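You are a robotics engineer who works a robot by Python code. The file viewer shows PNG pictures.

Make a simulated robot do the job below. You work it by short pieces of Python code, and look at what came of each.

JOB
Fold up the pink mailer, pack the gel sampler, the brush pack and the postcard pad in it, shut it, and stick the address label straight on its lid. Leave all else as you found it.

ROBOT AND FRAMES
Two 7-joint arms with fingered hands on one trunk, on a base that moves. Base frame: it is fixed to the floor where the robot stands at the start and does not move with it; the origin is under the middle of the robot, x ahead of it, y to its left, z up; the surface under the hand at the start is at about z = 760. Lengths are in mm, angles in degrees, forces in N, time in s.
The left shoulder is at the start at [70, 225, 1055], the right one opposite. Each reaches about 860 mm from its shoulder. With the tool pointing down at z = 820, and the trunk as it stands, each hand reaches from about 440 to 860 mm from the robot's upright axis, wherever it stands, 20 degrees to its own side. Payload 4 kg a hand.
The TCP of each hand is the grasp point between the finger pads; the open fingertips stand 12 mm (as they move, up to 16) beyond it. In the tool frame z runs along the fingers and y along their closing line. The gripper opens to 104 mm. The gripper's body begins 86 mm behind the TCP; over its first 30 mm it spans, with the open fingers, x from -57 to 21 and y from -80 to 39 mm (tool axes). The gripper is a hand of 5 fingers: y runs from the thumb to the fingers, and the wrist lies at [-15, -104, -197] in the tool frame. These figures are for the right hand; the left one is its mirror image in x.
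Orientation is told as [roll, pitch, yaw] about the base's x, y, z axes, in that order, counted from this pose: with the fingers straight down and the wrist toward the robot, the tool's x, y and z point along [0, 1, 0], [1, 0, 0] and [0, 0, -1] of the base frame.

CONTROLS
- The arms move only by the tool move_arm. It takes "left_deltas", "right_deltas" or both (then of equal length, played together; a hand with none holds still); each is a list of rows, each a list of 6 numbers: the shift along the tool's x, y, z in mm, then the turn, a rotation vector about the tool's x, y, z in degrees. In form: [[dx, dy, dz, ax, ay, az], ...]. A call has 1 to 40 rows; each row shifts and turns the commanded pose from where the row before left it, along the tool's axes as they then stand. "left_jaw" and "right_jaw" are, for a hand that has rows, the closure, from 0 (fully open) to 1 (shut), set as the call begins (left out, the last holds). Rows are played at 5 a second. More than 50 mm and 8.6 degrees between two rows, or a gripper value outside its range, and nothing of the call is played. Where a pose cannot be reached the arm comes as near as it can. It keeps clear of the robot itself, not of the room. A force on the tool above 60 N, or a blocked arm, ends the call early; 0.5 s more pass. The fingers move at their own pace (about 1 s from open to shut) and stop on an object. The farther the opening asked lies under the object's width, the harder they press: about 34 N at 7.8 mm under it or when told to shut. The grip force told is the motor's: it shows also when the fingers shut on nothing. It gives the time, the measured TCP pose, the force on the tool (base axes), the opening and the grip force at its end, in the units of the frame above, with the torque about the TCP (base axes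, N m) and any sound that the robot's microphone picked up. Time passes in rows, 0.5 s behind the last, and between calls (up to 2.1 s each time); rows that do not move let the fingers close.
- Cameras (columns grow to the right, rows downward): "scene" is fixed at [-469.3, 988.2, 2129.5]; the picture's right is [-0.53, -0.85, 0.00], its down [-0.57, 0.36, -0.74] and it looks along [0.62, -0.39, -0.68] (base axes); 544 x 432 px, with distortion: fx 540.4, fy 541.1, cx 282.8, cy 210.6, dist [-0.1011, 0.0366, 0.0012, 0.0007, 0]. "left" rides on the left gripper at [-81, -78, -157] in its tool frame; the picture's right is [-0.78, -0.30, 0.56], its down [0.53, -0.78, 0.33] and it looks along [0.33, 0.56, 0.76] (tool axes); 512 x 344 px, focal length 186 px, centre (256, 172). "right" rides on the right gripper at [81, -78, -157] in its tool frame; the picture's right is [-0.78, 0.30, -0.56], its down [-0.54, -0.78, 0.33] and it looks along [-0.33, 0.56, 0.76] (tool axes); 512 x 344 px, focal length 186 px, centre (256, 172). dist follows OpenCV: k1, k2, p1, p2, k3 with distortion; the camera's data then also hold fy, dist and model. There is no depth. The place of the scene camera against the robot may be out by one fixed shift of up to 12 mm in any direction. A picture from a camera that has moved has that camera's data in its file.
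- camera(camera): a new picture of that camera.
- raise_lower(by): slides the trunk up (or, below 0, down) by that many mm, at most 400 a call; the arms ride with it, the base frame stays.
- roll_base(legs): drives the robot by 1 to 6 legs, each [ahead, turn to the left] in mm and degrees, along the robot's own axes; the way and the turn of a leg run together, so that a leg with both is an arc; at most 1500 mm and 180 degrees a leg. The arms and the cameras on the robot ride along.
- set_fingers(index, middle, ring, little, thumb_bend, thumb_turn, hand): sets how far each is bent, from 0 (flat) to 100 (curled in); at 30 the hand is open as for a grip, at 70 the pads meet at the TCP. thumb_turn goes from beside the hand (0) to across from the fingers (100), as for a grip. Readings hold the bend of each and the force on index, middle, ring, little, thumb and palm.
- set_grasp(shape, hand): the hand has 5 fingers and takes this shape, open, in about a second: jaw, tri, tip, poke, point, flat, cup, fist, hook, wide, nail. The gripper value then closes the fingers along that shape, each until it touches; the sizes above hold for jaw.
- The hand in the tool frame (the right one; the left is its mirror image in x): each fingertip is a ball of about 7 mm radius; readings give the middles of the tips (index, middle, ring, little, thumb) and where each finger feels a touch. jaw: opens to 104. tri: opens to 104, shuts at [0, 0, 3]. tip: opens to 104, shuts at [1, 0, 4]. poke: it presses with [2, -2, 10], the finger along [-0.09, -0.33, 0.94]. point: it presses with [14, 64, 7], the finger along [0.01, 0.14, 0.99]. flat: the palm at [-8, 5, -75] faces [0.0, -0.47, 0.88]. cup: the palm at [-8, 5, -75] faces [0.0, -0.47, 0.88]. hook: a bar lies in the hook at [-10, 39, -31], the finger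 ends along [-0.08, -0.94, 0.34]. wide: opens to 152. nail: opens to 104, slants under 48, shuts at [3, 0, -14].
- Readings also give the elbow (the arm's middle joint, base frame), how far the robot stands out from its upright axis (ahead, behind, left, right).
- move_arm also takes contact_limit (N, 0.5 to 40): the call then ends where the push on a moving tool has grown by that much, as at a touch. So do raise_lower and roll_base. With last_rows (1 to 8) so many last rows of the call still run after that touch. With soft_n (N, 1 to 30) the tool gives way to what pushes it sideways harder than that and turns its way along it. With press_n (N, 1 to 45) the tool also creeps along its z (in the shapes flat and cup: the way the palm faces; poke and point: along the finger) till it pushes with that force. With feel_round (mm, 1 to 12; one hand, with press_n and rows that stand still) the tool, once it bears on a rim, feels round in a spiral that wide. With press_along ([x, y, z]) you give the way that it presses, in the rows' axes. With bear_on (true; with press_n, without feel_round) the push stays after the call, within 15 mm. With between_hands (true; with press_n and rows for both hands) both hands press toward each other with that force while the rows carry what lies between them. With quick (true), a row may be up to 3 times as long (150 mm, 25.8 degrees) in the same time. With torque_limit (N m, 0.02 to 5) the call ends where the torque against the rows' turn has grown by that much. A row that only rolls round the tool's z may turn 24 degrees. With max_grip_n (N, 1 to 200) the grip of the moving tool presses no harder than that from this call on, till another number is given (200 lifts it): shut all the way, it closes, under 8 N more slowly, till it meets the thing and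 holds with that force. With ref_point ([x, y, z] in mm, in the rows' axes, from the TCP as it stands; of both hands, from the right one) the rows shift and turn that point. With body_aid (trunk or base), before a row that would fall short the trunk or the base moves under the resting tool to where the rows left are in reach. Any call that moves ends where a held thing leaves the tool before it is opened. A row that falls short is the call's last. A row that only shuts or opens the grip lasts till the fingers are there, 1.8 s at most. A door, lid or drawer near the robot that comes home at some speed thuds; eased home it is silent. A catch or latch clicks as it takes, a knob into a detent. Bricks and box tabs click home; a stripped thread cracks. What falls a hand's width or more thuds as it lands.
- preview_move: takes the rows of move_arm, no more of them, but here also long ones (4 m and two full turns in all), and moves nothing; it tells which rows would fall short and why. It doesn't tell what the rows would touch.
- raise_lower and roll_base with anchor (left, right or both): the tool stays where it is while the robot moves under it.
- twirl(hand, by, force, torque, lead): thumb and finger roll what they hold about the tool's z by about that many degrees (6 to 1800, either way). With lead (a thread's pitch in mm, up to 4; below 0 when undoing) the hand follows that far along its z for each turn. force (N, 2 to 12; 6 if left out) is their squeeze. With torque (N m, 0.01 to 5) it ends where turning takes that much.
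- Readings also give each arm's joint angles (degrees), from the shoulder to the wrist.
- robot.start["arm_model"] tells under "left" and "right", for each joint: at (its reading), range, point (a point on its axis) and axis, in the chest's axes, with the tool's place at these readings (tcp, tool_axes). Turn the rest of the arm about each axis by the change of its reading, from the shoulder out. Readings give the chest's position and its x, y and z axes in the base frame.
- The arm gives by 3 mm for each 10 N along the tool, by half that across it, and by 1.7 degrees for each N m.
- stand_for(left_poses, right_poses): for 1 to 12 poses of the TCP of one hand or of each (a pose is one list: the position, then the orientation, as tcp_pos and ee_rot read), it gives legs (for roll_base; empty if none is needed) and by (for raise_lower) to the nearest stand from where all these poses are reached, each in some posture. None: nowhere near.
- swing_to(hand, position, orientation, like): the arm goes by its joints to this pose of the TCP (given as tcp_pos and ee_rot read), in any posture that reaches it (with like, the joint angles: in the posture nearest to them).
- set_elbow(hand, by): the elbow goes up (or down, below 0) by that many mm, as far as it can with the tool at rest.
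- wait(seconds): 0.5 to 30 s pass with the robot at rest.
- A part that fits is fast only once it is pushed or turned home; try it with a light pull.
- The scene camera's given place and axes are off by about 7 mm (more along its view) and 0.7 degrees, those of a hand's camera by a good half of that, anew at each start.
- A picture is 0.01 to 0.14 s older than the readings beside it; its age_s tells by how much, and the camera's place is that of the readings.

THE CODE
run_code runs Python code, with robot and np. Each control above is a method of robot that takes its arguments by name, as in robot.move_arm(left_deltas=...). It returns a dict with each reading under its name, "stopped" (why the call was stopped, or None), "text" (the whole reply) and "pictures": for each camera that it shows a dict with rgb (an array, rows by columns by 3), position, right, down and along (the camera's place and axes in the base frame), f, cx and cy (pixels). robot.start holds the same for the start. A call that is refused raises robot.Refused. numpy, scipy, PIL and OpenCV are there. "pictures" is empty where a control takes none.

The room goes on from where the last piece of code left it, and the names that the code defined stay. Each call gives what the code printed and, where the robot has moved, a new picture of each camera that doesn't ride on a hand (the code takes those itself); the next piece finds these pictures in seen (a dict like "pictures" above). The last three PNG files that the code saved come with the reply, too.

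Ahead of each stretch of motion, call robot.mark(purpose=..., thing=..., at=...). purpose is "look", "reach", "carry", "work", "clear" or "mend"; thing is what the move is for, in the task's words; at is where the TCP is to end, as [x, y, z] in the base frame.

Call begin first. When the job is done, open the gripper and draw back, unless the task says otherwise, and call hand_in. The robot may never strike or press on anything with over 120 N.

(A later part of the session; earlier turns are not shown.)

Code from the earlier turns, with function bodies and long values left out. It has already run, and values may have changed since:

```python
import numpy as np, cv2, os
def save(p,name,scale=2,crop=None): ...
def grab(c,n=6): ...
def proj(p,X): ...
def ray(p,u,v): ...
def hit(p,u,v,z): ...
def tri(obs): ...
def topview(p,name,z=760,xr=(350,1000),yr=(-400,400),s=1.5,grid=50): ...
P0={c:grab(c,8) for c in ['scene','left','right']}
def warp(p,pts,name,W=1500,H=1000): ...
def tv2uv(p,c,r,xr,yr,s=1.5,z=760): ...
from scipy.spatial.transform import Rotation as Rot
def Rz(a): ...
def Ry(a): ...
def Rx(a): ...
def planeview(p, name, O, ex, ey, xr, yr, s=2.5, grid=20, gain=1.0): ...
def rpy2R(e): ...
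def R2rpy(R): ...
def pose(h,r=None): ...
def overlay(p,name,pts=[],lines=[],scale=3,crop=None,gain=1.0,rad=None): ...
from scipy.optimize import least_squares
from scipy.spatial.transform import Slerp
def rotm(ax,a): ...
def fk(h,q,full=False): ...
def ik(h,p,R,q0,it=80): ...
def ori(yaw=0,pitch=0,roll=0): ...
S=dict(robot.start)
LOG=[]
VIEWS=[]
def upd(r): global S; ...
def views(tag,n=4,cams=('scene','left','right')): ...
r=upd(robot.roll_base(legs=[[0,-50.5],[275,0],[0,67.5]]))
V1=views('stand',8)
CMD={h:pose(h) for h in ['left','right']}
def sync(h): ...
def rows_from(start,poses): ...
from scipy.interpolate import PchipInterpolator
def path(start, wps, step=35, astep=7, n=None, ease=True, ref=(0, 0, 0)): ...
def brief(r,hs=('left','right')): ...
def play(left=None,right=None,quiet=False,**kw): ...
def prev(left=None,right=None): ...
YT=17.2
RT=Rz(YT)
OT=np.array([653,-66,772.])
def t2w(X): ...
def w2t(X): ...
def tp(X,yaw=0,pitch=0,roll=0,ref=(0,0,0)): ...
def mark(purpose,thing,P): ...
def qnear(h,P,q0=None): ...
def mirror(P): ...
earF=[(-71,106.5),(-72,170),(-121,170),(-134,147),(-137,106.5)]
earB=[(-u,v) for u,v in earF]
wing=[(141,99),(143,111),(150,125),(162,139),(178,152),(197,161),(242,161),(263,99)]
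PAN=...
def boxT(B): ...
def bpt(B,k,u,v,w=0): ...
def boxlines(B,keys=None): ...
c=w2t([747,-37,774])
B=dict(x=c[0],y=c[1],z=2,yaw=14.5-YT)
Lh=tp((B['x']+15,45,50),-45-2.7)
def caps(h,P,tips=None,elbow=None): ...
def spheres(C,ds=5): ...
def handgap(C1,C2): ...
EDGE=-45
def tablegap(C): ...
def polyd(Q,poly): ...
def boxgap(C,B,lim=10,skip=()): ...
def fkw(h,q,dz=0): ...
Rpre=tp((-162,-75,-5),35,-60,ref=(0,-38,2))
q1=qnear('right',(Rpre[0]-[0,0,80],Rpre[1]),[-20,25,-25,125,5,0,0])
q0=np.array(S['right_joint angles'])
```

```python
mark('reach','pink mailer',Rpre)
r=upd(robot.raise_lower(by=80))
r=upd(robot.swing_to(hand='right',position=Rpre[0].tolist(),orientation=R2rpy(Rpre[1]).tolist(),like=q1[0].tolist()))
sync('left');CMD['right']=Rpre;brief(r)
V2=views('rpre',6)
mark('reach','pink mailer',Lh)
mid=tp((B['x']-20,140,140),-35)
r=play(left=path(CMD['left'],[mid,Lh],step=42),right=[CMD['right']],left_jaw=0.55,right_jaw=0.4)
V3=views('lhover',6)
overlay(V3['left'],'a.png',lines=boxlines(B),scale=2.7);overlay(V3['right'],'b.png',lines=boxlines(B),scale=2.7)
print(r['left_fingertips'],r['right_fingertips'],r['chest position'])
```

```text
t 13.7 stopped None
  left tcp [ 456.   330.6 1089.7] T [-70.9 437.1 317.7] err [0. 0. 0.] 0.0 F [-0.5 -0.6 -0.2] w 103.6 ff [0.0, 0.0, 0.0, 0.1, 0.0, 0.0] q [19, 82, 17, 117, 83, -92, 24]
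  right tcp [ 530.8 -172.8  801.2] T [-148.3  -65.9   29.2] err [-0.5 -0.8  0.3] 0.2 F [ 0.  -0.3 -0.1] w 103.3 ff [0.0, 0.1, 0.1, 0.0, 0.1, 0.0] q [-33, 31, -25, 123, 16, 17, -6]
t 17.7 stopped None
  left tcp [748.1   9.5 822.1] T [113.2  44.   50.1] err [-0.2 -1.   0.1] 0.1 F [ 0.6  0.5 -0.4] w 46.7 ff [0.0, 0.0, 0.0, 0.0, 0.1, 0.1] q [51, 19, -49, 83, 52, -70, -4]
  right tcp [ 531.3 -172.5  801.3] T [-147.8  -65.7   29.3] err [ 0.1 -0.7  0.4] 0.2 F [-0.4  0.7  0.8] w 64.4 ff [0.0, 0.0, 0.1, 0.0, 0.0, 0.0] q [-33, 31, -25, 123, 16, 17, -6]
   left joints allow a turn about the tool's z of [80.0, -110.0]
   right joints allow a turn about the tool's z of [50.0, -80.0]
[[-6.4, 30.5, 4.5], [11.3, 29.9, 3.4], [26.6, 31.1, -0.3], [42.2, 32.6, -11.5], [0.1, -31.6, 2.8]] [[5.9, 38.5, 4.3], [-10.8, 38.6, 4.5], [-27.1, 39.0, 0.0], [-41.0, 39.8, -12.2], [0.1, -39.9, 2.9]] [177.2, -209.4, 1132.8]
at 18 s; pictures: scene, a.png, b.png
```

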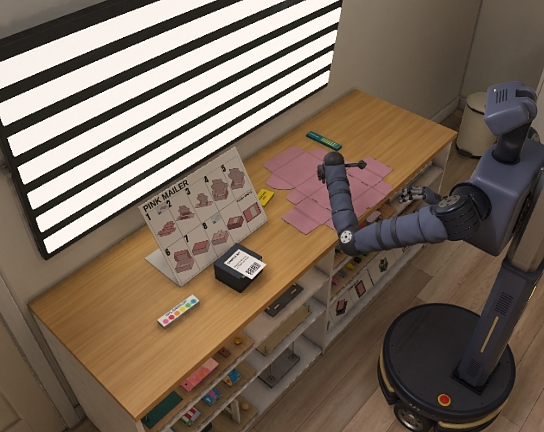

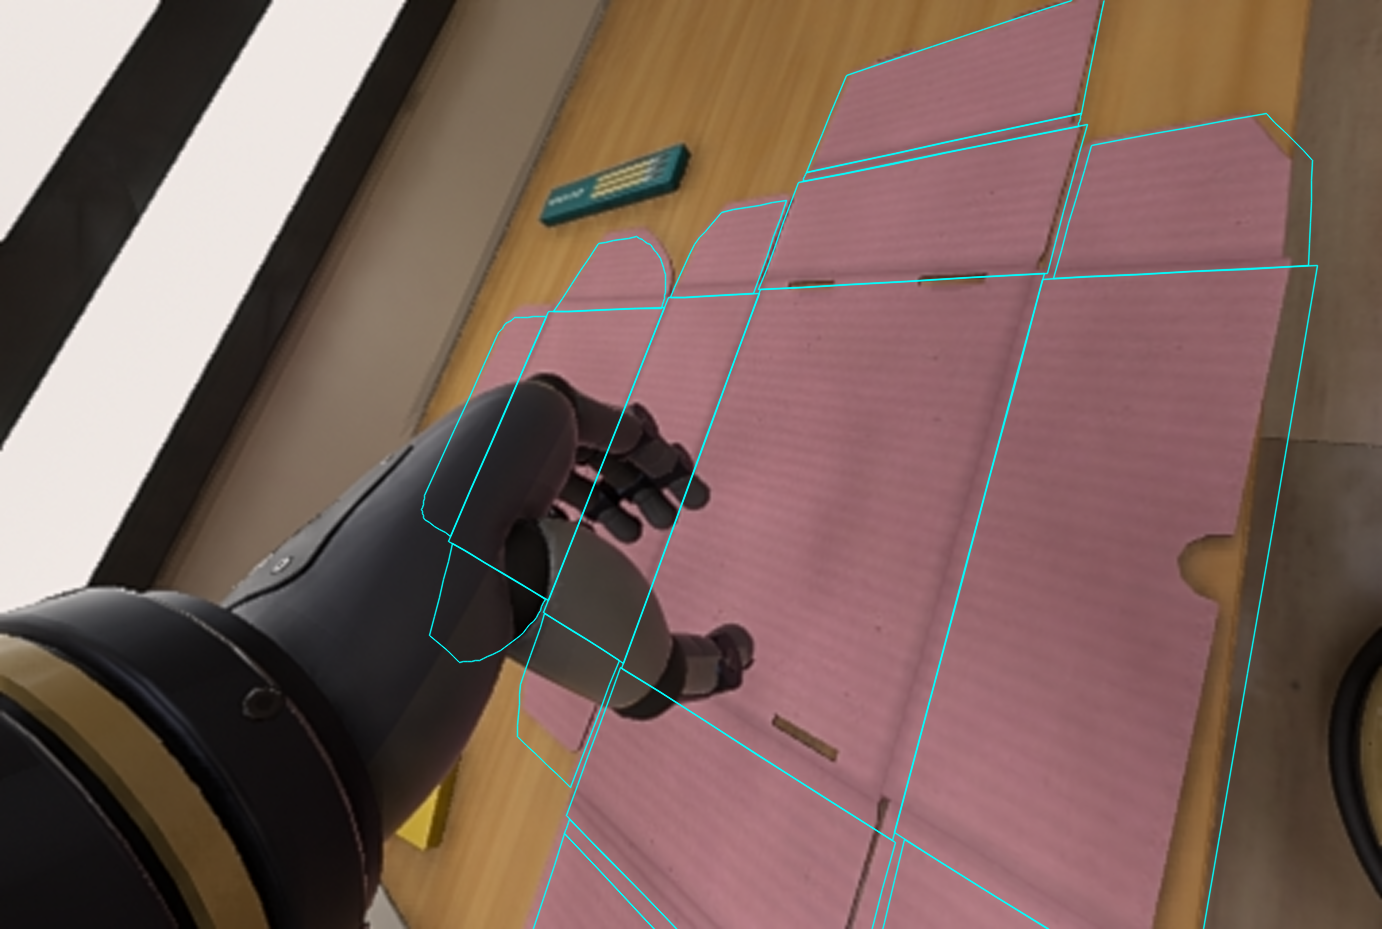

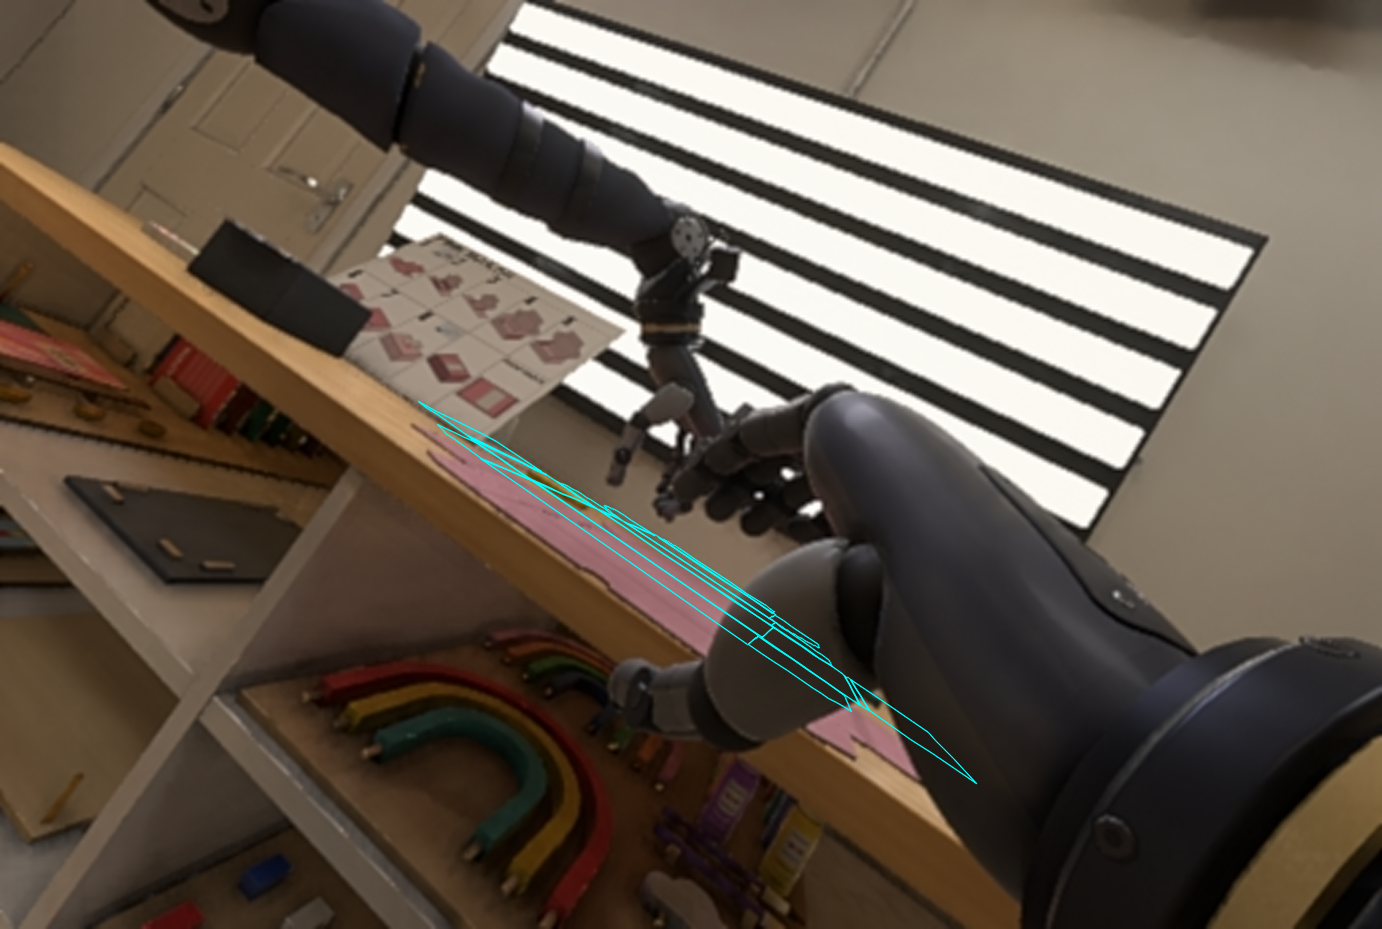

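```python
Ld=tp((B['x']+15,45,-8),-47.7)
mark('reach','pink mailer',tp((B['x']+15,45,1),-47.7))
r=play(left=path(CMD['left'],[Ld],n=14,ease=False),contact_limit=3)
print(r['text'])
V4=views('ltouch',6)
```

```text
t 20.9 stopped stopped in row 14 (left hand): the force on the tool changed by as much as was asked; the commanded pose now lies on the row's line, as far along as the tool got
  left tcp [748.7  11.1 774.4] T [114.2  45.4   2.4] err [ 0.8  0.4 10.4] 0.1 F [-0.1  0.1 -0.5] w 47.6 ff [0.4, 0.0, 0.0, 0.0, 0.1, 0.1] q [48, 19, -50, 79, 50, -64, -7]
  right tcp [ 531.3 -172.6  801.3] T [-147.8  -65.8   29.3] err [ 0.1 -0.7  0.4] 0.2 F [-0.3  0.2 -0.5] w 64.4 ff [0.1, 0.1, 0.1, 0.1, 0.0, 0.1] q [-33, 31, -25, 123, 16, 17, -6]
   left_touch [[-9.7, 31.6, 12.7], None, None, None, None]
   left joints allow a turn about the tool's z of [70.0, -120.0]
   stopped in row 14 (left hand) the force on the tool changed by as much as was asked; the commanded pose now lies on the row's line, as far along as the tool got
time: 20.9
left_tcp_pos: [748.7, 11.1, 774.4]
left_ee_rot: [0.0, 0.1, -30.4]
left_contact_force: [-0.1, 0.1, -0.5]
left_wrist_torque: [-0.02, -0.02, -0.03]
left_width: 47.6
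left_grasp_force: 0.0
left_shape: jaw
left_bend: [52.0, 53.0, 52.0, 52.0, 52.0, 100.0]
left_finger forces: [0.4, 0.0, 0.0, 0.0, 0.1, 0.1]
left_fingertips: [[-6.4, 30.5, 4.5], [11.3, 29.9, 3.4], [26.6, 31.1, -0.3], [42.2, 32.6, -11.5], [0.9, -32.4, 1.9]]
left_touch: [[-9.7, 31.6, 12.7], -, -, -, -]
left_joint angles: [47.6, 18.6, -49.7, 78.8, 50.1, -63.9, -7.4]
left_elbow: [377.0, 182.7, 928.6]
right_tcp_pos: [531.3, -172.6, 801.3]
right_ee_rot: [-0.2, -60.2, 52.4]
right_contact_force: [-0.3, 0.1, -0.5]
right_wrist_torque: [-0.01, -0.01, -0.02]
right_width: 64.4
right_grasp_force: 0.1
right_shape: jaw
right_bend: [46.0, 46.0, 46.0, 47.0, 45.0, 99.0]
right_finger forces: [0.1, 0.1, 0.1, 0.1, 0.0, 0.1]
right_fingertips: [[5.9, 38.5, 4.3], [-10.8, 38.6, 4.5], [-27.1, 39.0, 0.0], [-41.0, 39.8, -12.2], [0.1, -39.9, 2.9]]
right_joint angles: [-32.7, 30.9, -25.2, 122.8, 15.6, 17.3, -6.3]
right_elbow: [227.3, -599.8, 881.9]
left joints allow a turn about the tool's z of: [70.0, -120.0]
trunk travel left (down, up): [-629.0, 311.0]
robot x, y, heading: [178.8, -207.7, 17.7]
stands out: [683.0, 270.0, 396.0, 462.0]
chest position: [177.2, -209.5, 1132.7]
chest axes: [[0.9528, 0.3036, 0.0001], [-0.3036, 0.9528, 0.0], [-0.0001, 0.0, 1.0]]
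stopped in row 14 (left hand): the force on the tool changed by as much as was asked; the commanded pose now lies on the row's line, as far along as the tool got
at 21 s; pictures: scene
```

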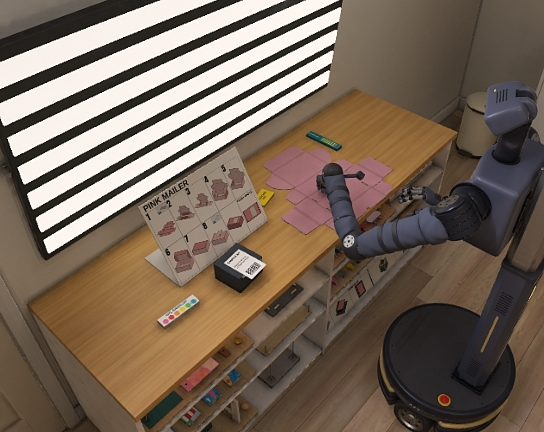

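```python
from scipy.ndimage import map_coordinates, gaussian_filter
OT=np.array([653,-66,760.3])
CAL={c:np.zeros(6) for c in ['scene','left','right']}
def cor(p,cal=None):
    cal=CAL[p['cam']] if cal is None else cal
    q=dict(p);M=np.array([p['right'],p['down'],p['along']]).T
    U,_,Vt=np.linalg.svd(M);M=U@Vt
    q['position']=p['position']+M@cal[:3];M=M@Rot.from_rotvec(cal[3:],degrees=True).as_matrix()
    q['right'],q['down'],q['along']=M.T;return q
D0=dict(a=69.5,b=112,e=109.5,fw=143,bw=142.5,lid=278,tk=345,lv=102,tv=98,wv=166,ev=175,s1=187,s2=193.5,s3=265.5,sa=70.5,ia=67.5,ib=64)
DK=list(D0)
def segs(D):
    g=type('G',(),D);L=[]
    L+=[('c',(-g.a,-95),(-g.a,95)),('c',(g.a,-95),(g.a,95)),('c',(g.bw,-90),(g.bw,90)),('c',(g.lid,-85),(g.lid,85))]
    L+=[('e',(-g.fw,20),(-g.fw,100),(-1,0)),('e',(-g.fw,-20),(-g.fw,-100),(-1,0)),('e',(g.tk,-70),(g.tk,70),(1,0))]
    for s in (1,-1):
        L+=[('c',(-15,s*g.b),(15,s*g.b)),('c',(-132,s*g.e),(-80,s*g.e)),('c',(80,s*g.e),(132,s*g.e)),('c',(155,s*g.lv),(260,s*g.lv))]
        L+=[('e',(-118,s*g.ev),(-80,s*g.ev),(0,s)),('e',(80,s*g.ev),(118,s*g.ev),(0,s)),('e',(210,s*g.wv),(243,s*g.wv),(0,s)),('e',(285,s*g.tv),(322,s*g.tv),(0,s)),('e',(-18,s*g.s3),(18,s*g.s3),(0,s))]
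        for t in (1,-1): L+=[('e',(t*(g.ia-0.3),s*(g.s2+6)),(t*(g.ib+0.3),s*(g.s3-6)),(t,0))]
    return L
def samples(D,x):
    R=RT@Rz(x[2]);t=t2w([x[0],x[1],2]);X=[];N=[];K=[]
    for sg in segs(D):
        a=np.array(sg[1],float);b=np.array(sg[2],float);n=np.array(sg[3],float) if sg[0]=='e' else np.array([-(b-a)[1],(b-a)[0]])/np.linalg.norm(b-a)
        for s in np.linspace(0,1,6): X.append(np.r_[a+(b-a)*s,0]);N.append(np.r_[n,0]);K.append(sg[0])
    return t+np.array(X)@R.T,np.array(N)@R.T,K
def ispink(c): return (c[...,0]>1.15*c[...,1])&(c[...,2]>0.93*c[...,1])&(c[...,0]>85)
def measure(p,X,N,K,rng):
    q=cor(p);im=p['rgb'];H,W=im.shape[:2];uv=proj(q,X);Tn=np.cross(N,[0,0,1]);tt=proj(q,X+Tn)-uv;tt/=np.linalg.norm(tt,axis=1)[:,None]
    nn=np.c_[-tt[:,1],tt[:,0]];sc=((proj(q,X+N)-uv)*nn).sum(1);nn*=np.sign(sc)[:,None];sc=abs(sc);out=[]
    for i in range(len(X)):
        if (X[i]-q['position'])@q['along']<20 or not(6<uv[i,0]<W-6 and 6<uv[i,1]<H-6) or sc[i]<0.15: continue
        w=max(3,rng*sc[i])+2;s=np.arange(-w,w+.01,0.2);G=uv[i]+s[:,None,None]*nn[i]+np.array([-1.5,0,1.5])[None,:,None]*tt[i]
        c=np.stack([map_coordinates(im[...,k],[G[...,1],G[...,0]],order=1) for k in range(3)],-1).mean(1)
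        if K[i]=='e':
            f=-np.gradient(gaussian_filter(c[:,2],3));j=f[10:-10].argmax()+10
            if f[j]<2.5 or not ispink(c[max(0,j-10)]) or c[min(len(s)-1,j+12),0]<70: continue
        else:
            if not ispink(c).all(): continue
            l=c.sum(1);k=max(3,2*sc[i]*5*.8);f=gaussian_filter(l,k*2.5,mode='nearest')-gaussian_filter(l,k*.6);j=f[10:-10].argmax()+10
            if f[j]<3: continue
        if j in(10,len(s)-11): continue
        out.append((i,uv[i]+s[j]*nn[i],nn[i]))
    return out
VS=[P0['left'],P0['right'],P0['scene'],V1['left'],V1['right'],V1['scene'],V2['left'],V2['scene'],V3['left'],V3['right'],V4['left']]
x=np.r_[B['x']+6,-3,B['yaw'],[D0[k] for k in DK],np.zeros(18)]
def unpack(x): return dict(zip(DK,x[3:3+len(DK)])),{c:x[3+len(DK)+6*i:9+len(DK)+6*i] for i,c in enumerate(['scene','left','right'])}
# fingertip pixels picked by eye (overlay scale 6)
TP=[(P0['right'],[(0,420,275),(1,488,316),(2,563,349),(4,213,968)],(190,120)),(P0['left'],[(0,540,263),(1,472,305),(2,397,341),(4,737,918)],(160,120))]
for it,rng in enumerate([12,10,7,5,4,3]):
    D,CAL=unpack(x);X,N,K=samples(D,x);Ms=[measure(p,X,N,K,rng) for p in VS]
    def res(x):
        D,cal=unpack(x);X,_,_=samples(D,x);r=[]
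        for p,M in zip(VS,Ms):
            if not M: continue
            I=[m[0] for m in M];r.append(((proj(cor(p,cal[p['cam']]),X[I])-[m[1] for m in M])*[m[2] for m in M]).sum(1))
        for p,L,o in TP:
            for i,u,v in L: r.append(0.5*(proj(cor(p,cal[p['cam']]),p['tcp'][0]+p['tcp'][1]@p['tips'][i])-((np.array([u,v])+.5)/6-.5+o)))
        for c in cal: r.append(cal[c]/([10]*3+[.8]*3 if c=='scene' else [4]*3+[.5]*3)*0.5)
        r.append((x[3:3+len(DK)]-[D0[k] for k in DK])/(20 if it>0 else 1))
        return np.concatenate(r)
    sol=least_squares(res,x,loss='soft_l1',f_scale=0.6);x=sol.x
    print(it,[len(M) for M in Ms],np.median(abs(sol.fun)).round(2),np.std(sol.fun).round(2))
D,CAL=unpack(x);print(np.round(x[:3],2),{k:round(v,1) for k,v in D.items()},{k:np.round(v,2) for k,v in CAL.items()})
print(np.round(sol.fun[-len(DK)-18-16:-len(DK)-18]*2,1))
B=dict(x=x[0],y=x[1],z=2,yaw=x[2]);Rb,tb=boxT(B)['base']
planeview(cor(V3['left']),'a.png',tb,Rb[:,0],Rb[:,1],(-170,370),(-290,290));planeview(cor(V1['right']),'b.png',tb,Rb[:,0],Rb[:,1],(-170,370),(-290,290))
```

```text
0 [40, 141, 63, 52, 131, 57, 51, 45, 85, 0, 62] 0.15 0.45
1 [67, 141, 136, 67, 136, 125, 78, 100, 104, 3, 83] 0.16 0.39
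2 [67, 141, 137, 66, 137, 125, 80, 100, 105, 3, 87] 0.18 0.37
3 [67, 140, 137, 65, 137, 125, 80, 100, 107, 3, 89] 0.19 0.34
4 [67, 140, 137, 65, 137, 125, 80, 100, 107, 3, 89] 0.19 0.34
5 [67, 140, 137, 65, 137, 125, 80, 100, 107, 3, 90] 0.19 0.34
[109.2  -11.26  -3.55] {'a': np.float64(69.0), 'b': np.float64(112.7), 'e': np.float64(109.8), 'fw': np.float64(142.4), 'bw': np.float64(141.4), 'lid': np.float64(275.5), 'tk': np.float64(342.2), 'lv': np.float64(101.9), 'tv': np.float64(97.4), 'wv': np.float64(165.1), 'ev': np.float64(174.2), 's1': np.float64(187.0), 's2': np.float64(193.5), 's3': np.float64(263.5), 'sa': np.float64(70.5), 'ia': np.float64(65.8), 'ib': np.float64(62.9)} {'scene': array([ 1.57,  2.83, -7.36, -0.14, -0.12, -0.47]), 'left': array([-2.01, -0.55,  2.8 , -0.09,  0.19, -0.14]), 'right': array([ 2.48, -5.15,  6.64, -0.26,  0.51,  0.18])}
[ 0.5 -1.3 -1.2 -0.5 -0.4  0.8  0.7 -5.3  0.2 -0.9  0.7 -0.6  0.3 -0.3
 -1.9 -2.6]
at 21 s; pictures: a.png, b.png
```

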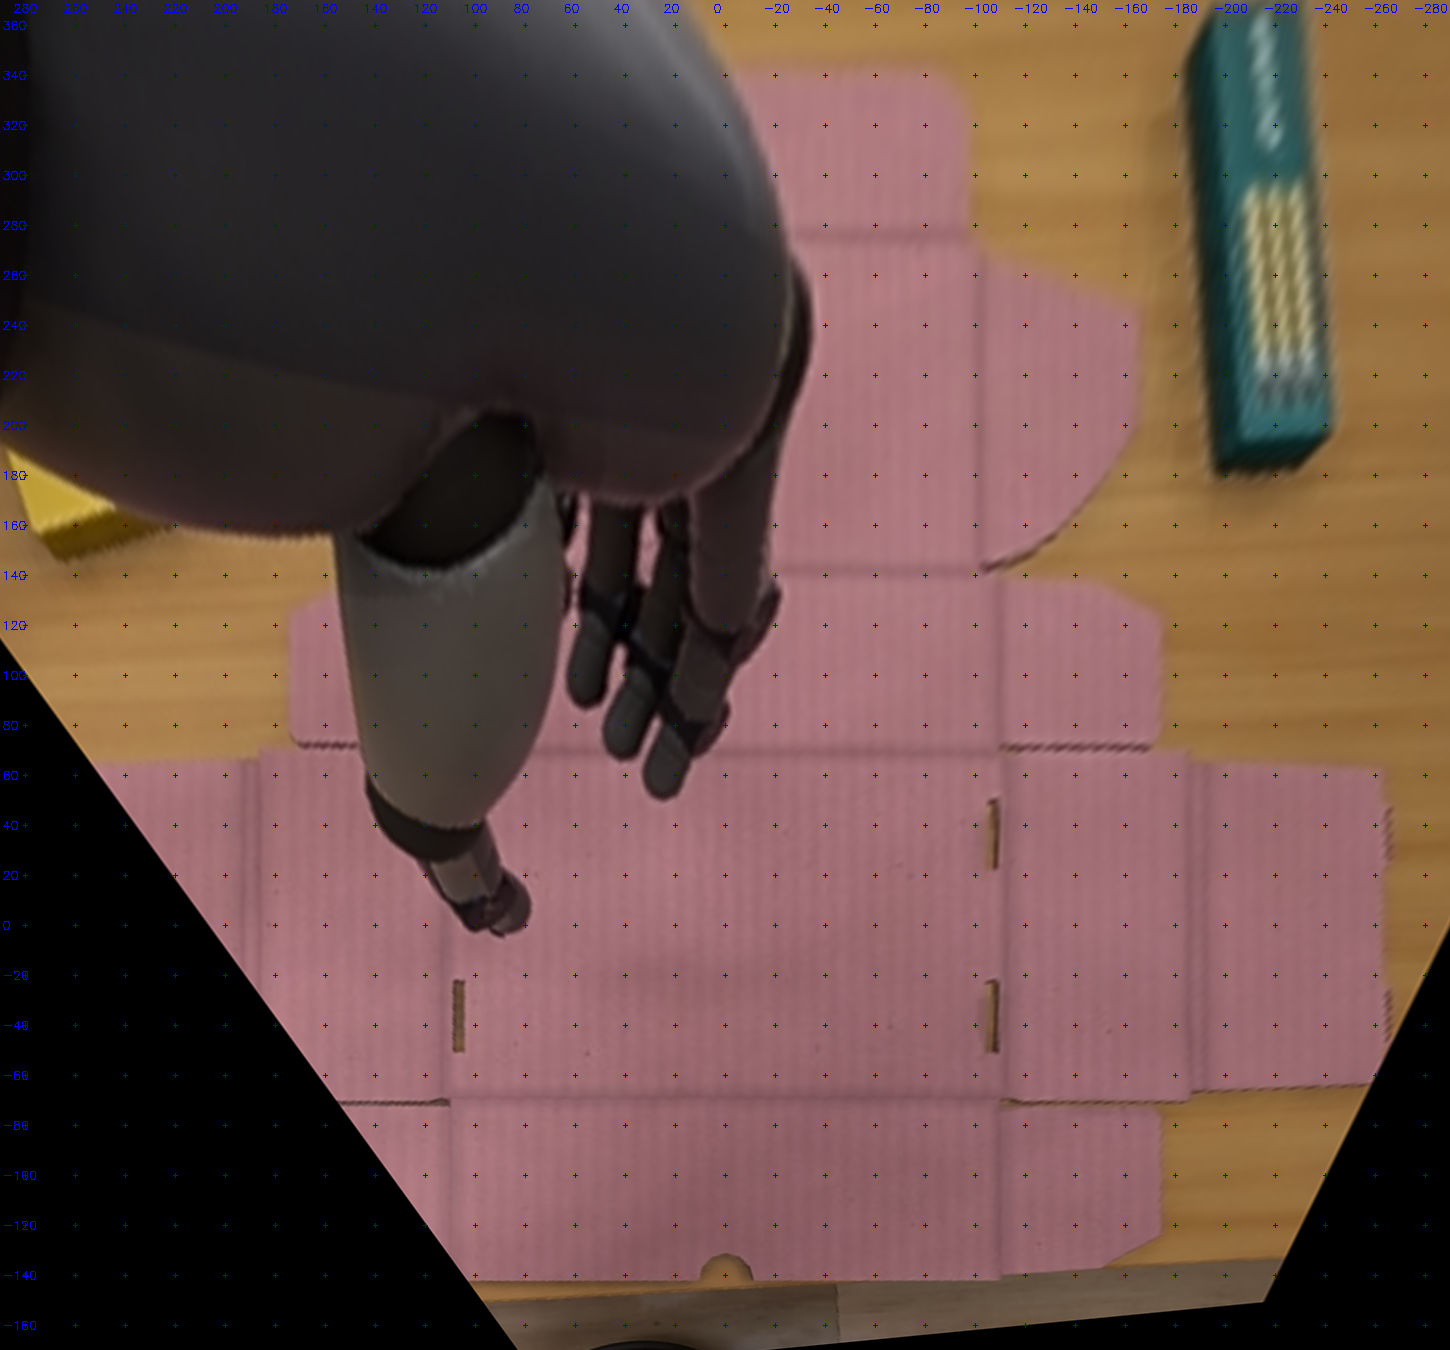

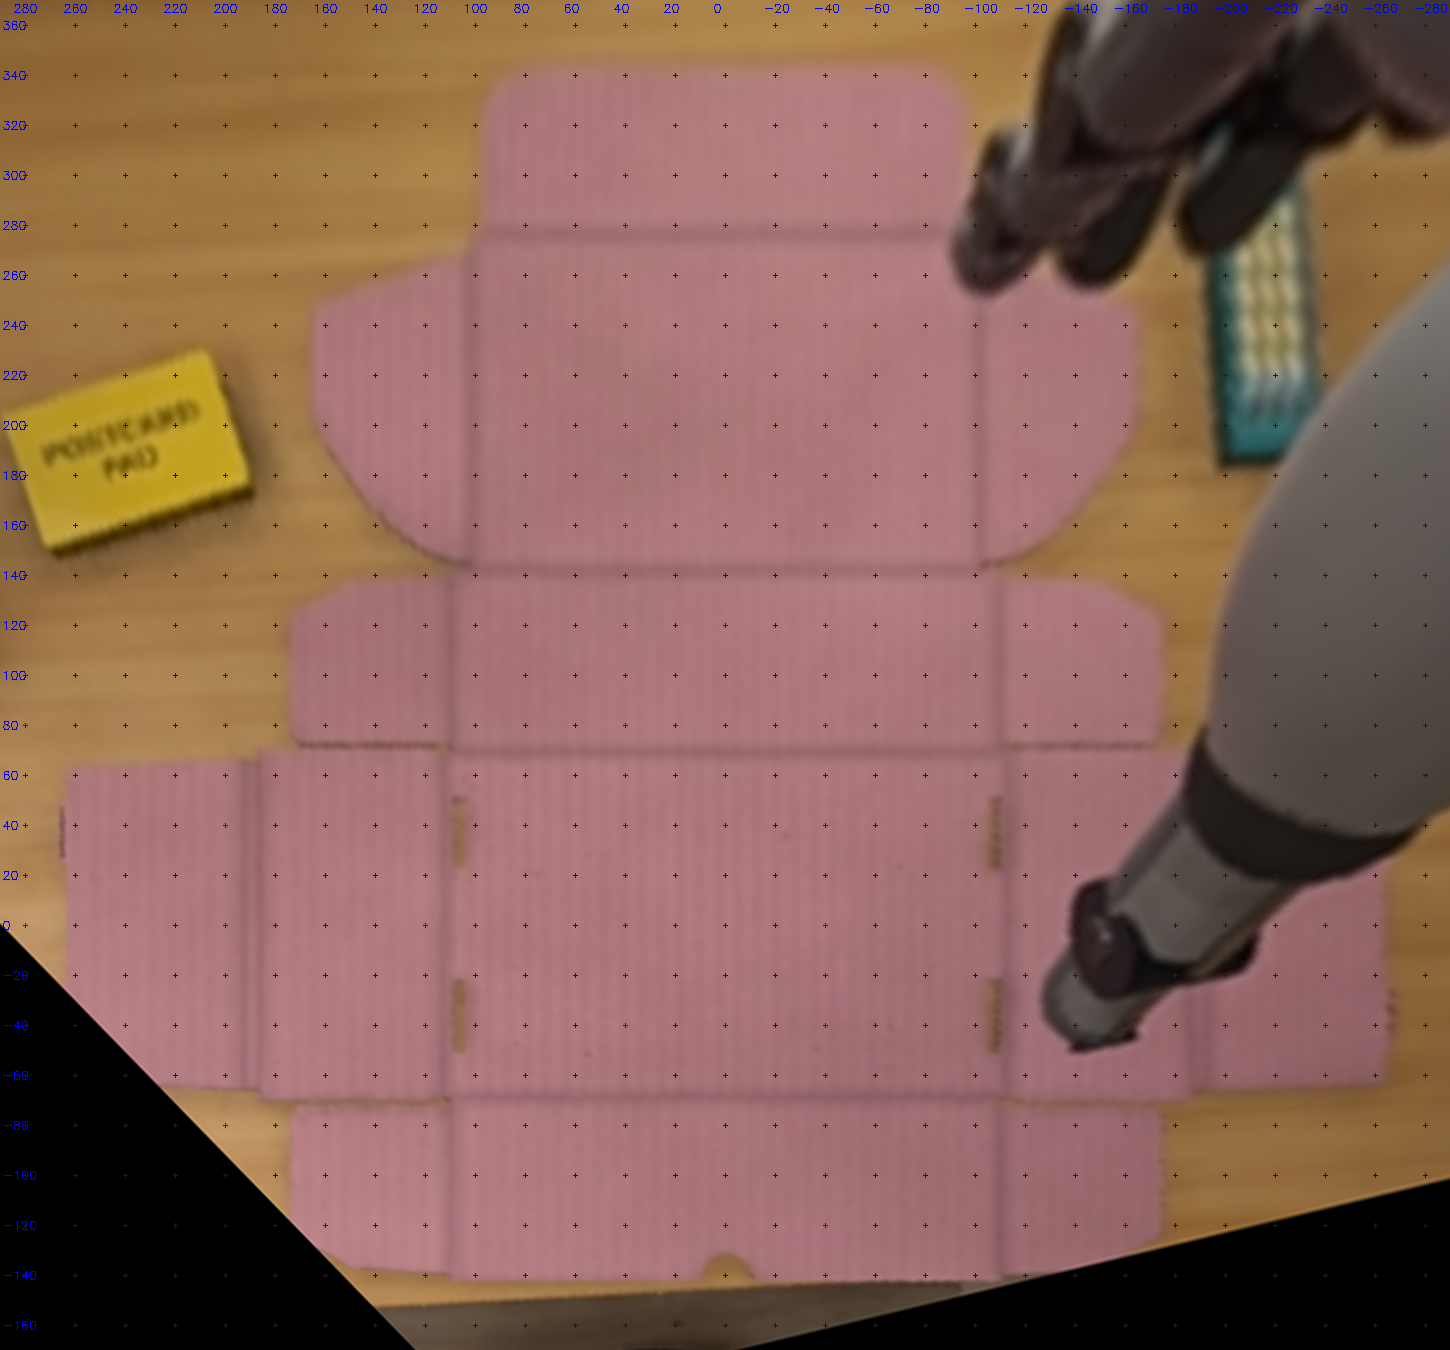

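```python
earF=[(-72,109.8),(-73,174),(-124,174),(-137,151),(-140,109.8)];earB=[(-u,v) for u,v in earF]
wing=[(144,102),(146,114),(152,127),(164,141),(182,155),(202,165),(248,165),(269,102)]
PAN={'base':(None,None,[(-69,-112.7),(-69,112.7),(69,112.7),(69,-112.7)]),
'front':('base',((-69,0),(0,1)),[(-69,-109.8),(-142.4,-109.8),(-142.4,109.8),(-69,109.8)]),
'back':('base',((69,0),(0,-1)),[(69,-109.8),(141.4,-109.8),(141.4,109.8),(69,109.8)]),
'lid':('back',((141.4,0),(0,-1)),[(141.4,-102),(275.5,-102),(275.5,102),(141.4,102)]),
'tuck':('lid',((275.5,0),(0,-1)),[(275.5,-97.5),(325,-97),(337,-90),(342.5,-79),(342.5,79),(337,90),(325,97),(275.5,97.5)])}
for sd,sg in (('L',1),('R',-1)):
    m=(lambda P:P) if sg>0 else mirror
    PAN['earF'+sd]=('front',((0,109.8*sg),(sg,0)),m(earF));PAN['earB'+sd]=('back',((0,109.8*sg),(sg,0)),m(earB))
    PAN['wing'+sd]=('lid',((0,102*sg),(sg,0)),m(wing))
    PAN['side'+sd]=('base',((0,112.7*sg),(sg,0)),m([(-70.3,112.7),(-70.3,186),(70.3,186),(70.3,112.7)]))
    PAN['spine'+sd]=('side'+sd,((0,186*sg),(sg,0)),m([(-66,186),(-66,192.5),(66,192.5),(66,186)]))
    PAN['inner'+sd]=('spine'+sd,((0,192.5*sg),(sg,0)),m([(-66,192.5),(-63,263.5),(63,263.5),(66,192.5)]))
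EDGE=-36.5
def show(V,B,cams=('left','right','scene'),keys=None,gain=1.15,lines=True):
    for c,n in zip(cams,['a.png','b.png','c.png']):
        L=boxlines(B,keys) if lines else []
        if c=='scene':
            u,v=proj(cor(V[c]),t2w([B['x']+20,B['y'],70])).astype(int);overlay(cor(V[c]),n,lines=L,scale=7,crop=(u-85,v-70,u+85,v+65),gain=gain)
        else: overlay(cor(V[c]),n,lines=L,scale=2.7,gain=gain)
def carry(P,B0,B1):
    R0_,t0=boxT(B0)['base'];R1_,t1=boxT(B1)['base'];Q=R1_@R0_.T;return t1+Q@(P[0]-t0),Q@P[1]
B1=dict(x=8.5,y=-8,z=2,yaw=0.)
Lg=carry(CMD['left'],B,B1);mark('work','pink mailer',Lg)
r=play(left=[CMD['left']]*3+path(CMD['left'],[Lg],n=9)+[Lg],press_n=7,bear_on=True)
print(r['left_fingertips'],r.get('left_touch'))
B=B1;V=views('drag');show(V,B)
```

```text
t 23.9 stopped None
  left tcp [648.7 -15.5 775.4] T [10.8 49.5 15.1] err [0.8 0.7 1. ] 0.4 F [2.9 0.3 8.4] w 48.2 ff [0.1, 0.1, 0.0, 0.1, 7.7, 0.1] q [36, 27, -50, 105, 39, -70, 10]
  right tcp [ 531.2 -172.8  801.3] T [-147.9  -66.    41. ] err [-0.1 -0.9  0.4] 0.2 F [-0.5 -0.6  0. ] w 64.4 ff [0.0, 0.0, 0.0, 0.1, 0.0, 0.0] q [-33, 31, -25, 123, 16, 17, -6]
   left_still pressing with 7
   left_touch [None, None, None, None, [-4.6, -36.3, 11.6]]
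   left joints allow a turn about the tool's z of [180.0, -90.0]
[[-6.4, 30.5, 4.5], [11.3, 29.9, 3.4], [26.6, 31.1, -0.3], [42.2, 32.6, -11.5], [-0.3, -32.4, 3.2]] [None, None, None, None, [-4.6, -36.3, 11.6]]
at 24 s; pictures: scene, a.png, b.png, c.png
```

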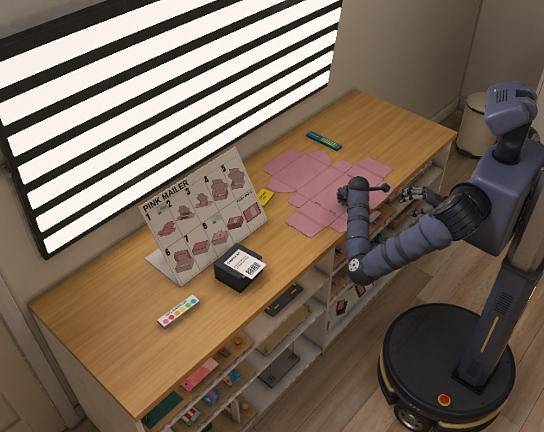

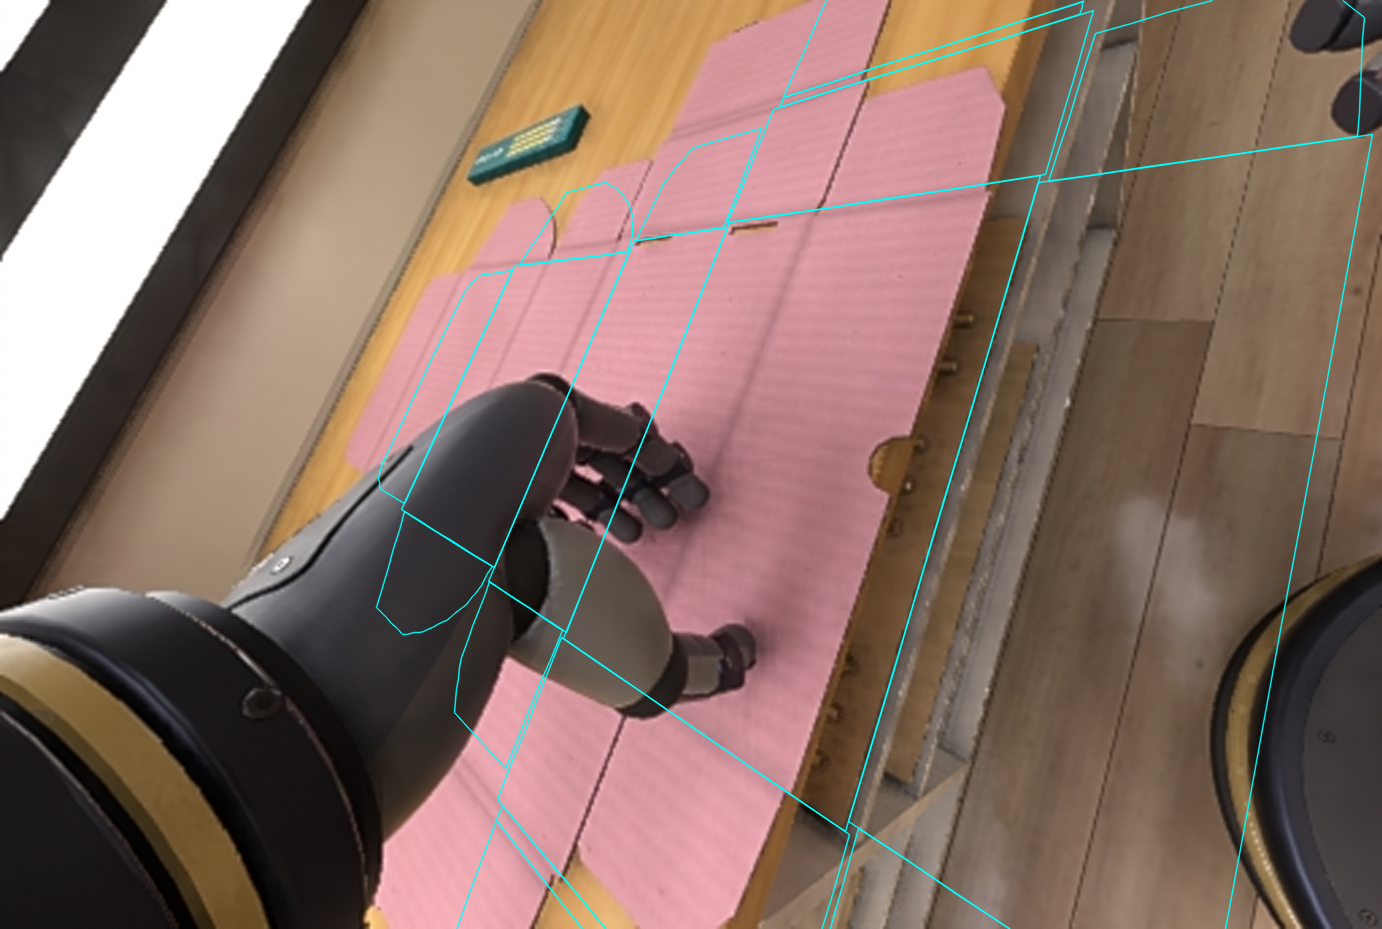

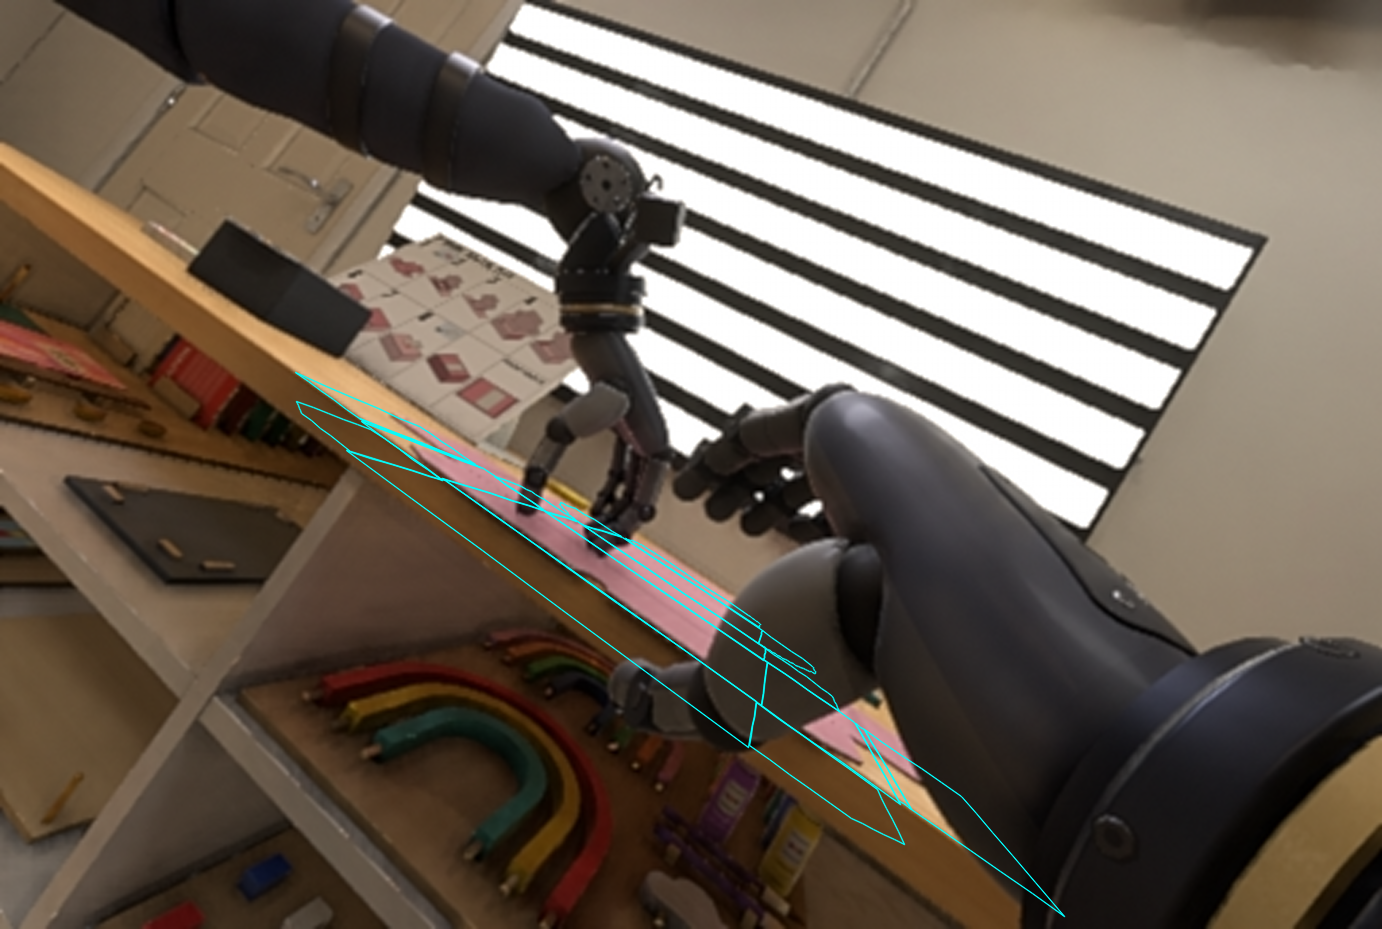

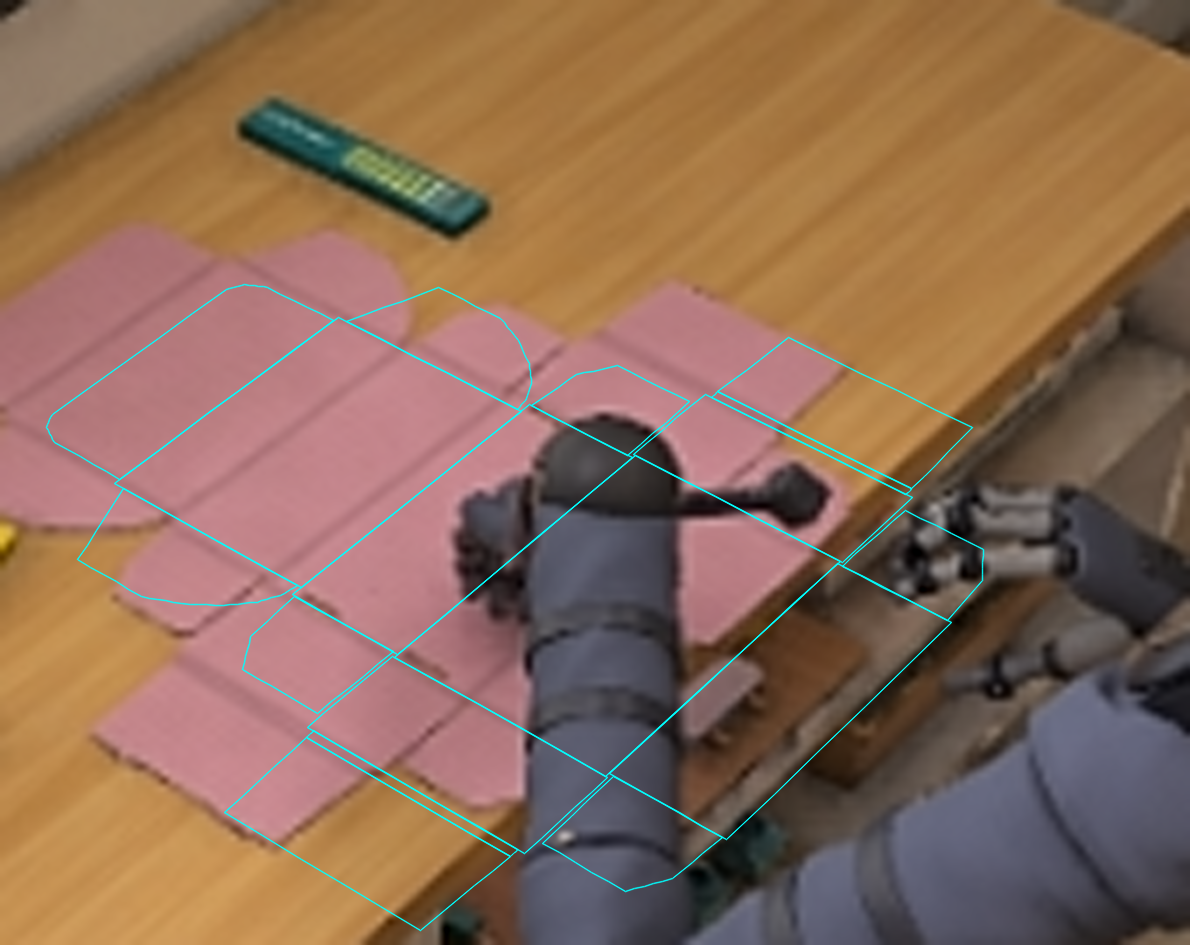

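```python
def fitflat(ps,x0,keep=None,rngs=(14,10,6,4,3)):
    x=np.array(x0,float)
    for rng in rngs:
        X,N,K=samples(D,x);Ms=[measure(p,X,N,K,rng) for p in ps]
        if keep is not None:
            F=(w2t(X)-[x[0],x[1],0])@Rz(x[2]);ok=keep(F[:,0],F[:,1]);Ms=[[m for m in M if ok[m[0]]] for M in Ms]
        def res(x):
            X,_,_=samples(D,x)
            return np.concatenate([((proj(cor(p),X[[m[0] for m in M]])-[m[1] for m in M])*[m[2] for m in M]).sum(1) for p,M in zip(ps,Ms) if M])
        s=least_squares(res,x,loss='soft_l1',f_scale=0.6);x=s.x
    print('fit',np.round(x,2),[len(M) for M in Ms],np.median(abs(s.fun)).round(2));return x
x=fitflat([V['left'],V['scene']],[102,-11,-1.5]);B=dict(x=x[0],y=x[1],z=2,yaw=x[2]);show(V,B,cams=('left',))
sync('left')
Lup=tp((25,55,50),-55);Lh=tp((B['x']+22,B['y']+75,22),-85+B['yaw'])
prev(left=path(CMD['left'],[Lup,Lh]));print(qnear('left',Lh))
```

```text
fit [98.16 -8.21 -0.83] [97, 132] 0.2
preview 9 rows: every row is in reach
left fingertips at the last pose, as now bent (base frame): [[752.0, 2.0, 773.0], [768.0, 8.0, 774.0], [784.0, 13.0, 777.0], [798.0, 17.0, 789.0], [735.0, 62.0, 774.0]]
(array([ 60.00550223,  17.71393011, -57.77682384,  57.18233374,
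        86.11982267, -71.12775341, -60.51662601]), np.float64(1.1718571004216928e-13), np.float64(2.767647739946432e-14), array([ 351.92696821,  309.02416215, -150.29660242]))
at 24 s; pictures: scene, a.png
```

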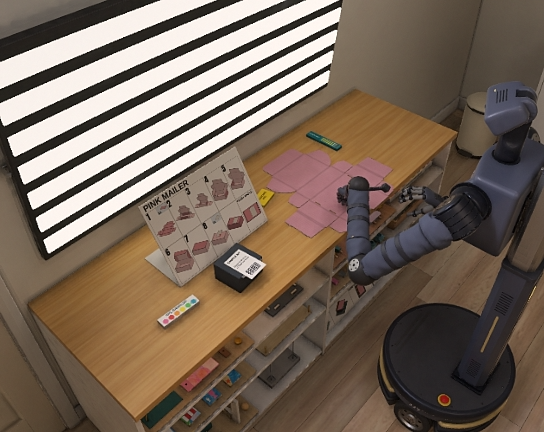

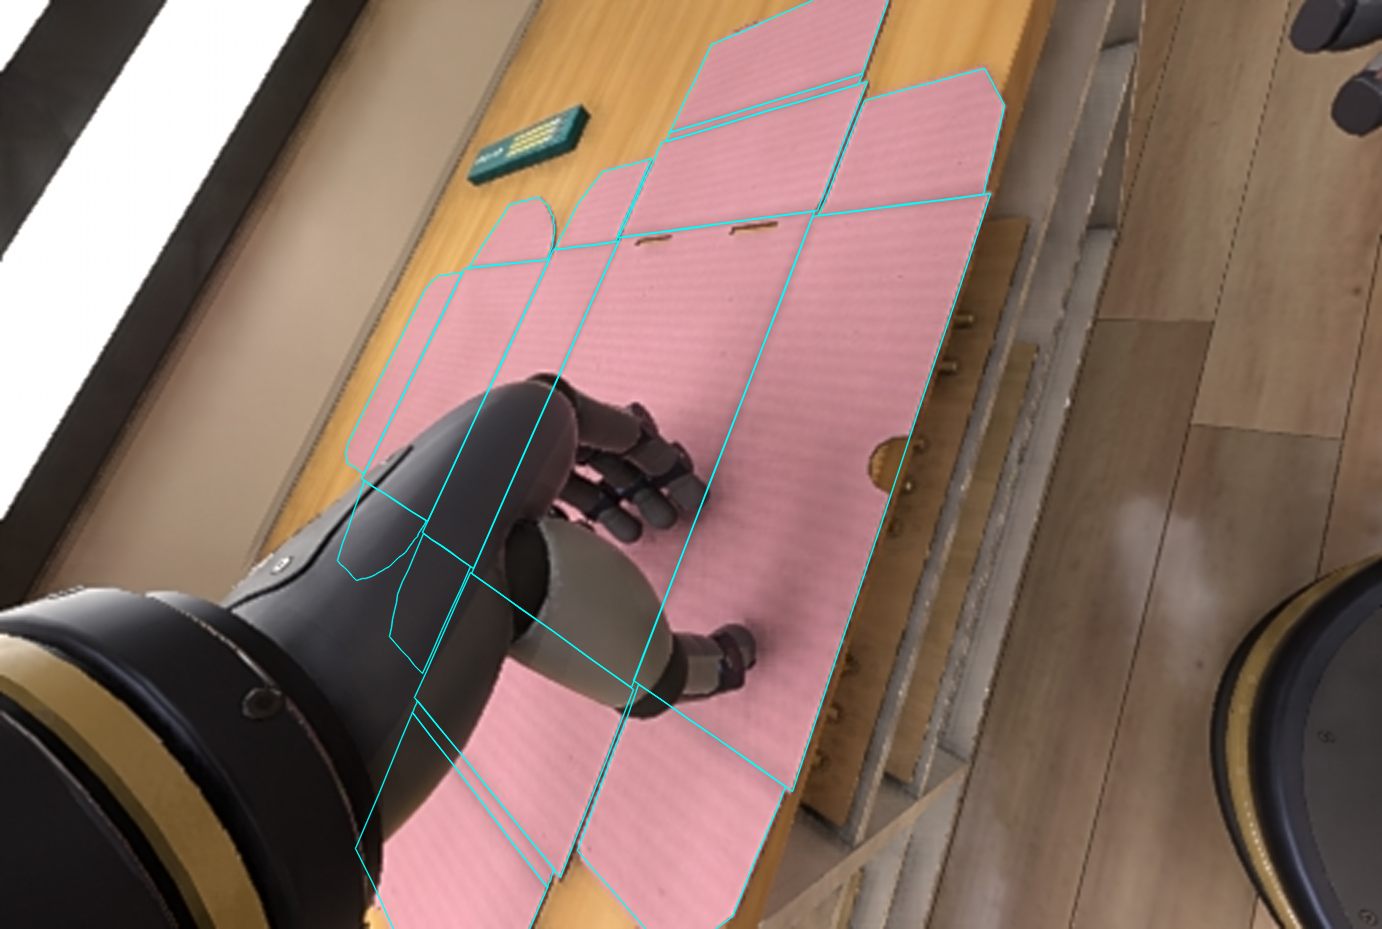

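```python
Lh=tp((B['x']+18,B['y']+70,25),-82)
mark('mend','pink mailer',Lh)
r=play(left=path(CMD['left'],[tp((28,52,38),-53),Lh]),left_jaw=0.0)
print(r['left_fingertips'])
r=upd(robot.set_grasp(shape='wide',hand='left'));brief(r,['left']);print(r['left_fingertips'],r['left_bend'])
V=views('wide');show(V,B,cams=('left','right'),lines=False,gain=1.4)
```

```text
t 26.0 stopped None
  left tcp [744.7  27.6 779.6] T [115.3  62.3  19.3] err [-0.9  0.5 -5.7] 0.5 F [-0.2  0.3 -0.2] w 97.3 ff [0.0, 0.1, 0.0, 0.0, 0.1, 0.1] q [55, 16, -50, 61, 77, -73, -55]
  right tcp [ 530.6 -172.3  801. ] T [-148.4  -65.4   40.7] err [-0.5 -0.3  0.1] 0.3 F [ 0.7 -0.   0.4] w 64.4 ff [0.0, 0.0, 0.0, 0.1, 0.0, 0.1] q [-33, 31, -25, 123, 16, 17, -6]
   left joints allow a turn about the tool's z of [40.0, -170.0]
[[-6.2, 58.2, 2.4], [10.0, 58.7, 4.7], [27.8, 60.7, -0.6], [44.1, 57.0, -19.0], [-0.5, -58.4, 1.0]]
t 27.2 stopped None
  left tcp [744.7  27.8 779.7] T [115.3  62.5  19.4] err [-0.8  0.7 -5.6] 0.5 F [ 1.2 -0.2  0.4] w 149.9 ff [0.1, 0.0, 0.0, 0.0, 0.0, 0.1] q [55, 16, -50, 61, 77, -73, -55]
[[-5.8, 81.0, -13.2], [10.7, 81.1, -11.8], [28.3, 81.5, -15.4], [44.8, 70.7, -29.7], [-0.1, -82.8, -14.8]] [15.0, 17.0, 14.0, 9.0, 0.0, 100.0]
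at 27 s; pictures: scene, a.png, b.png
```

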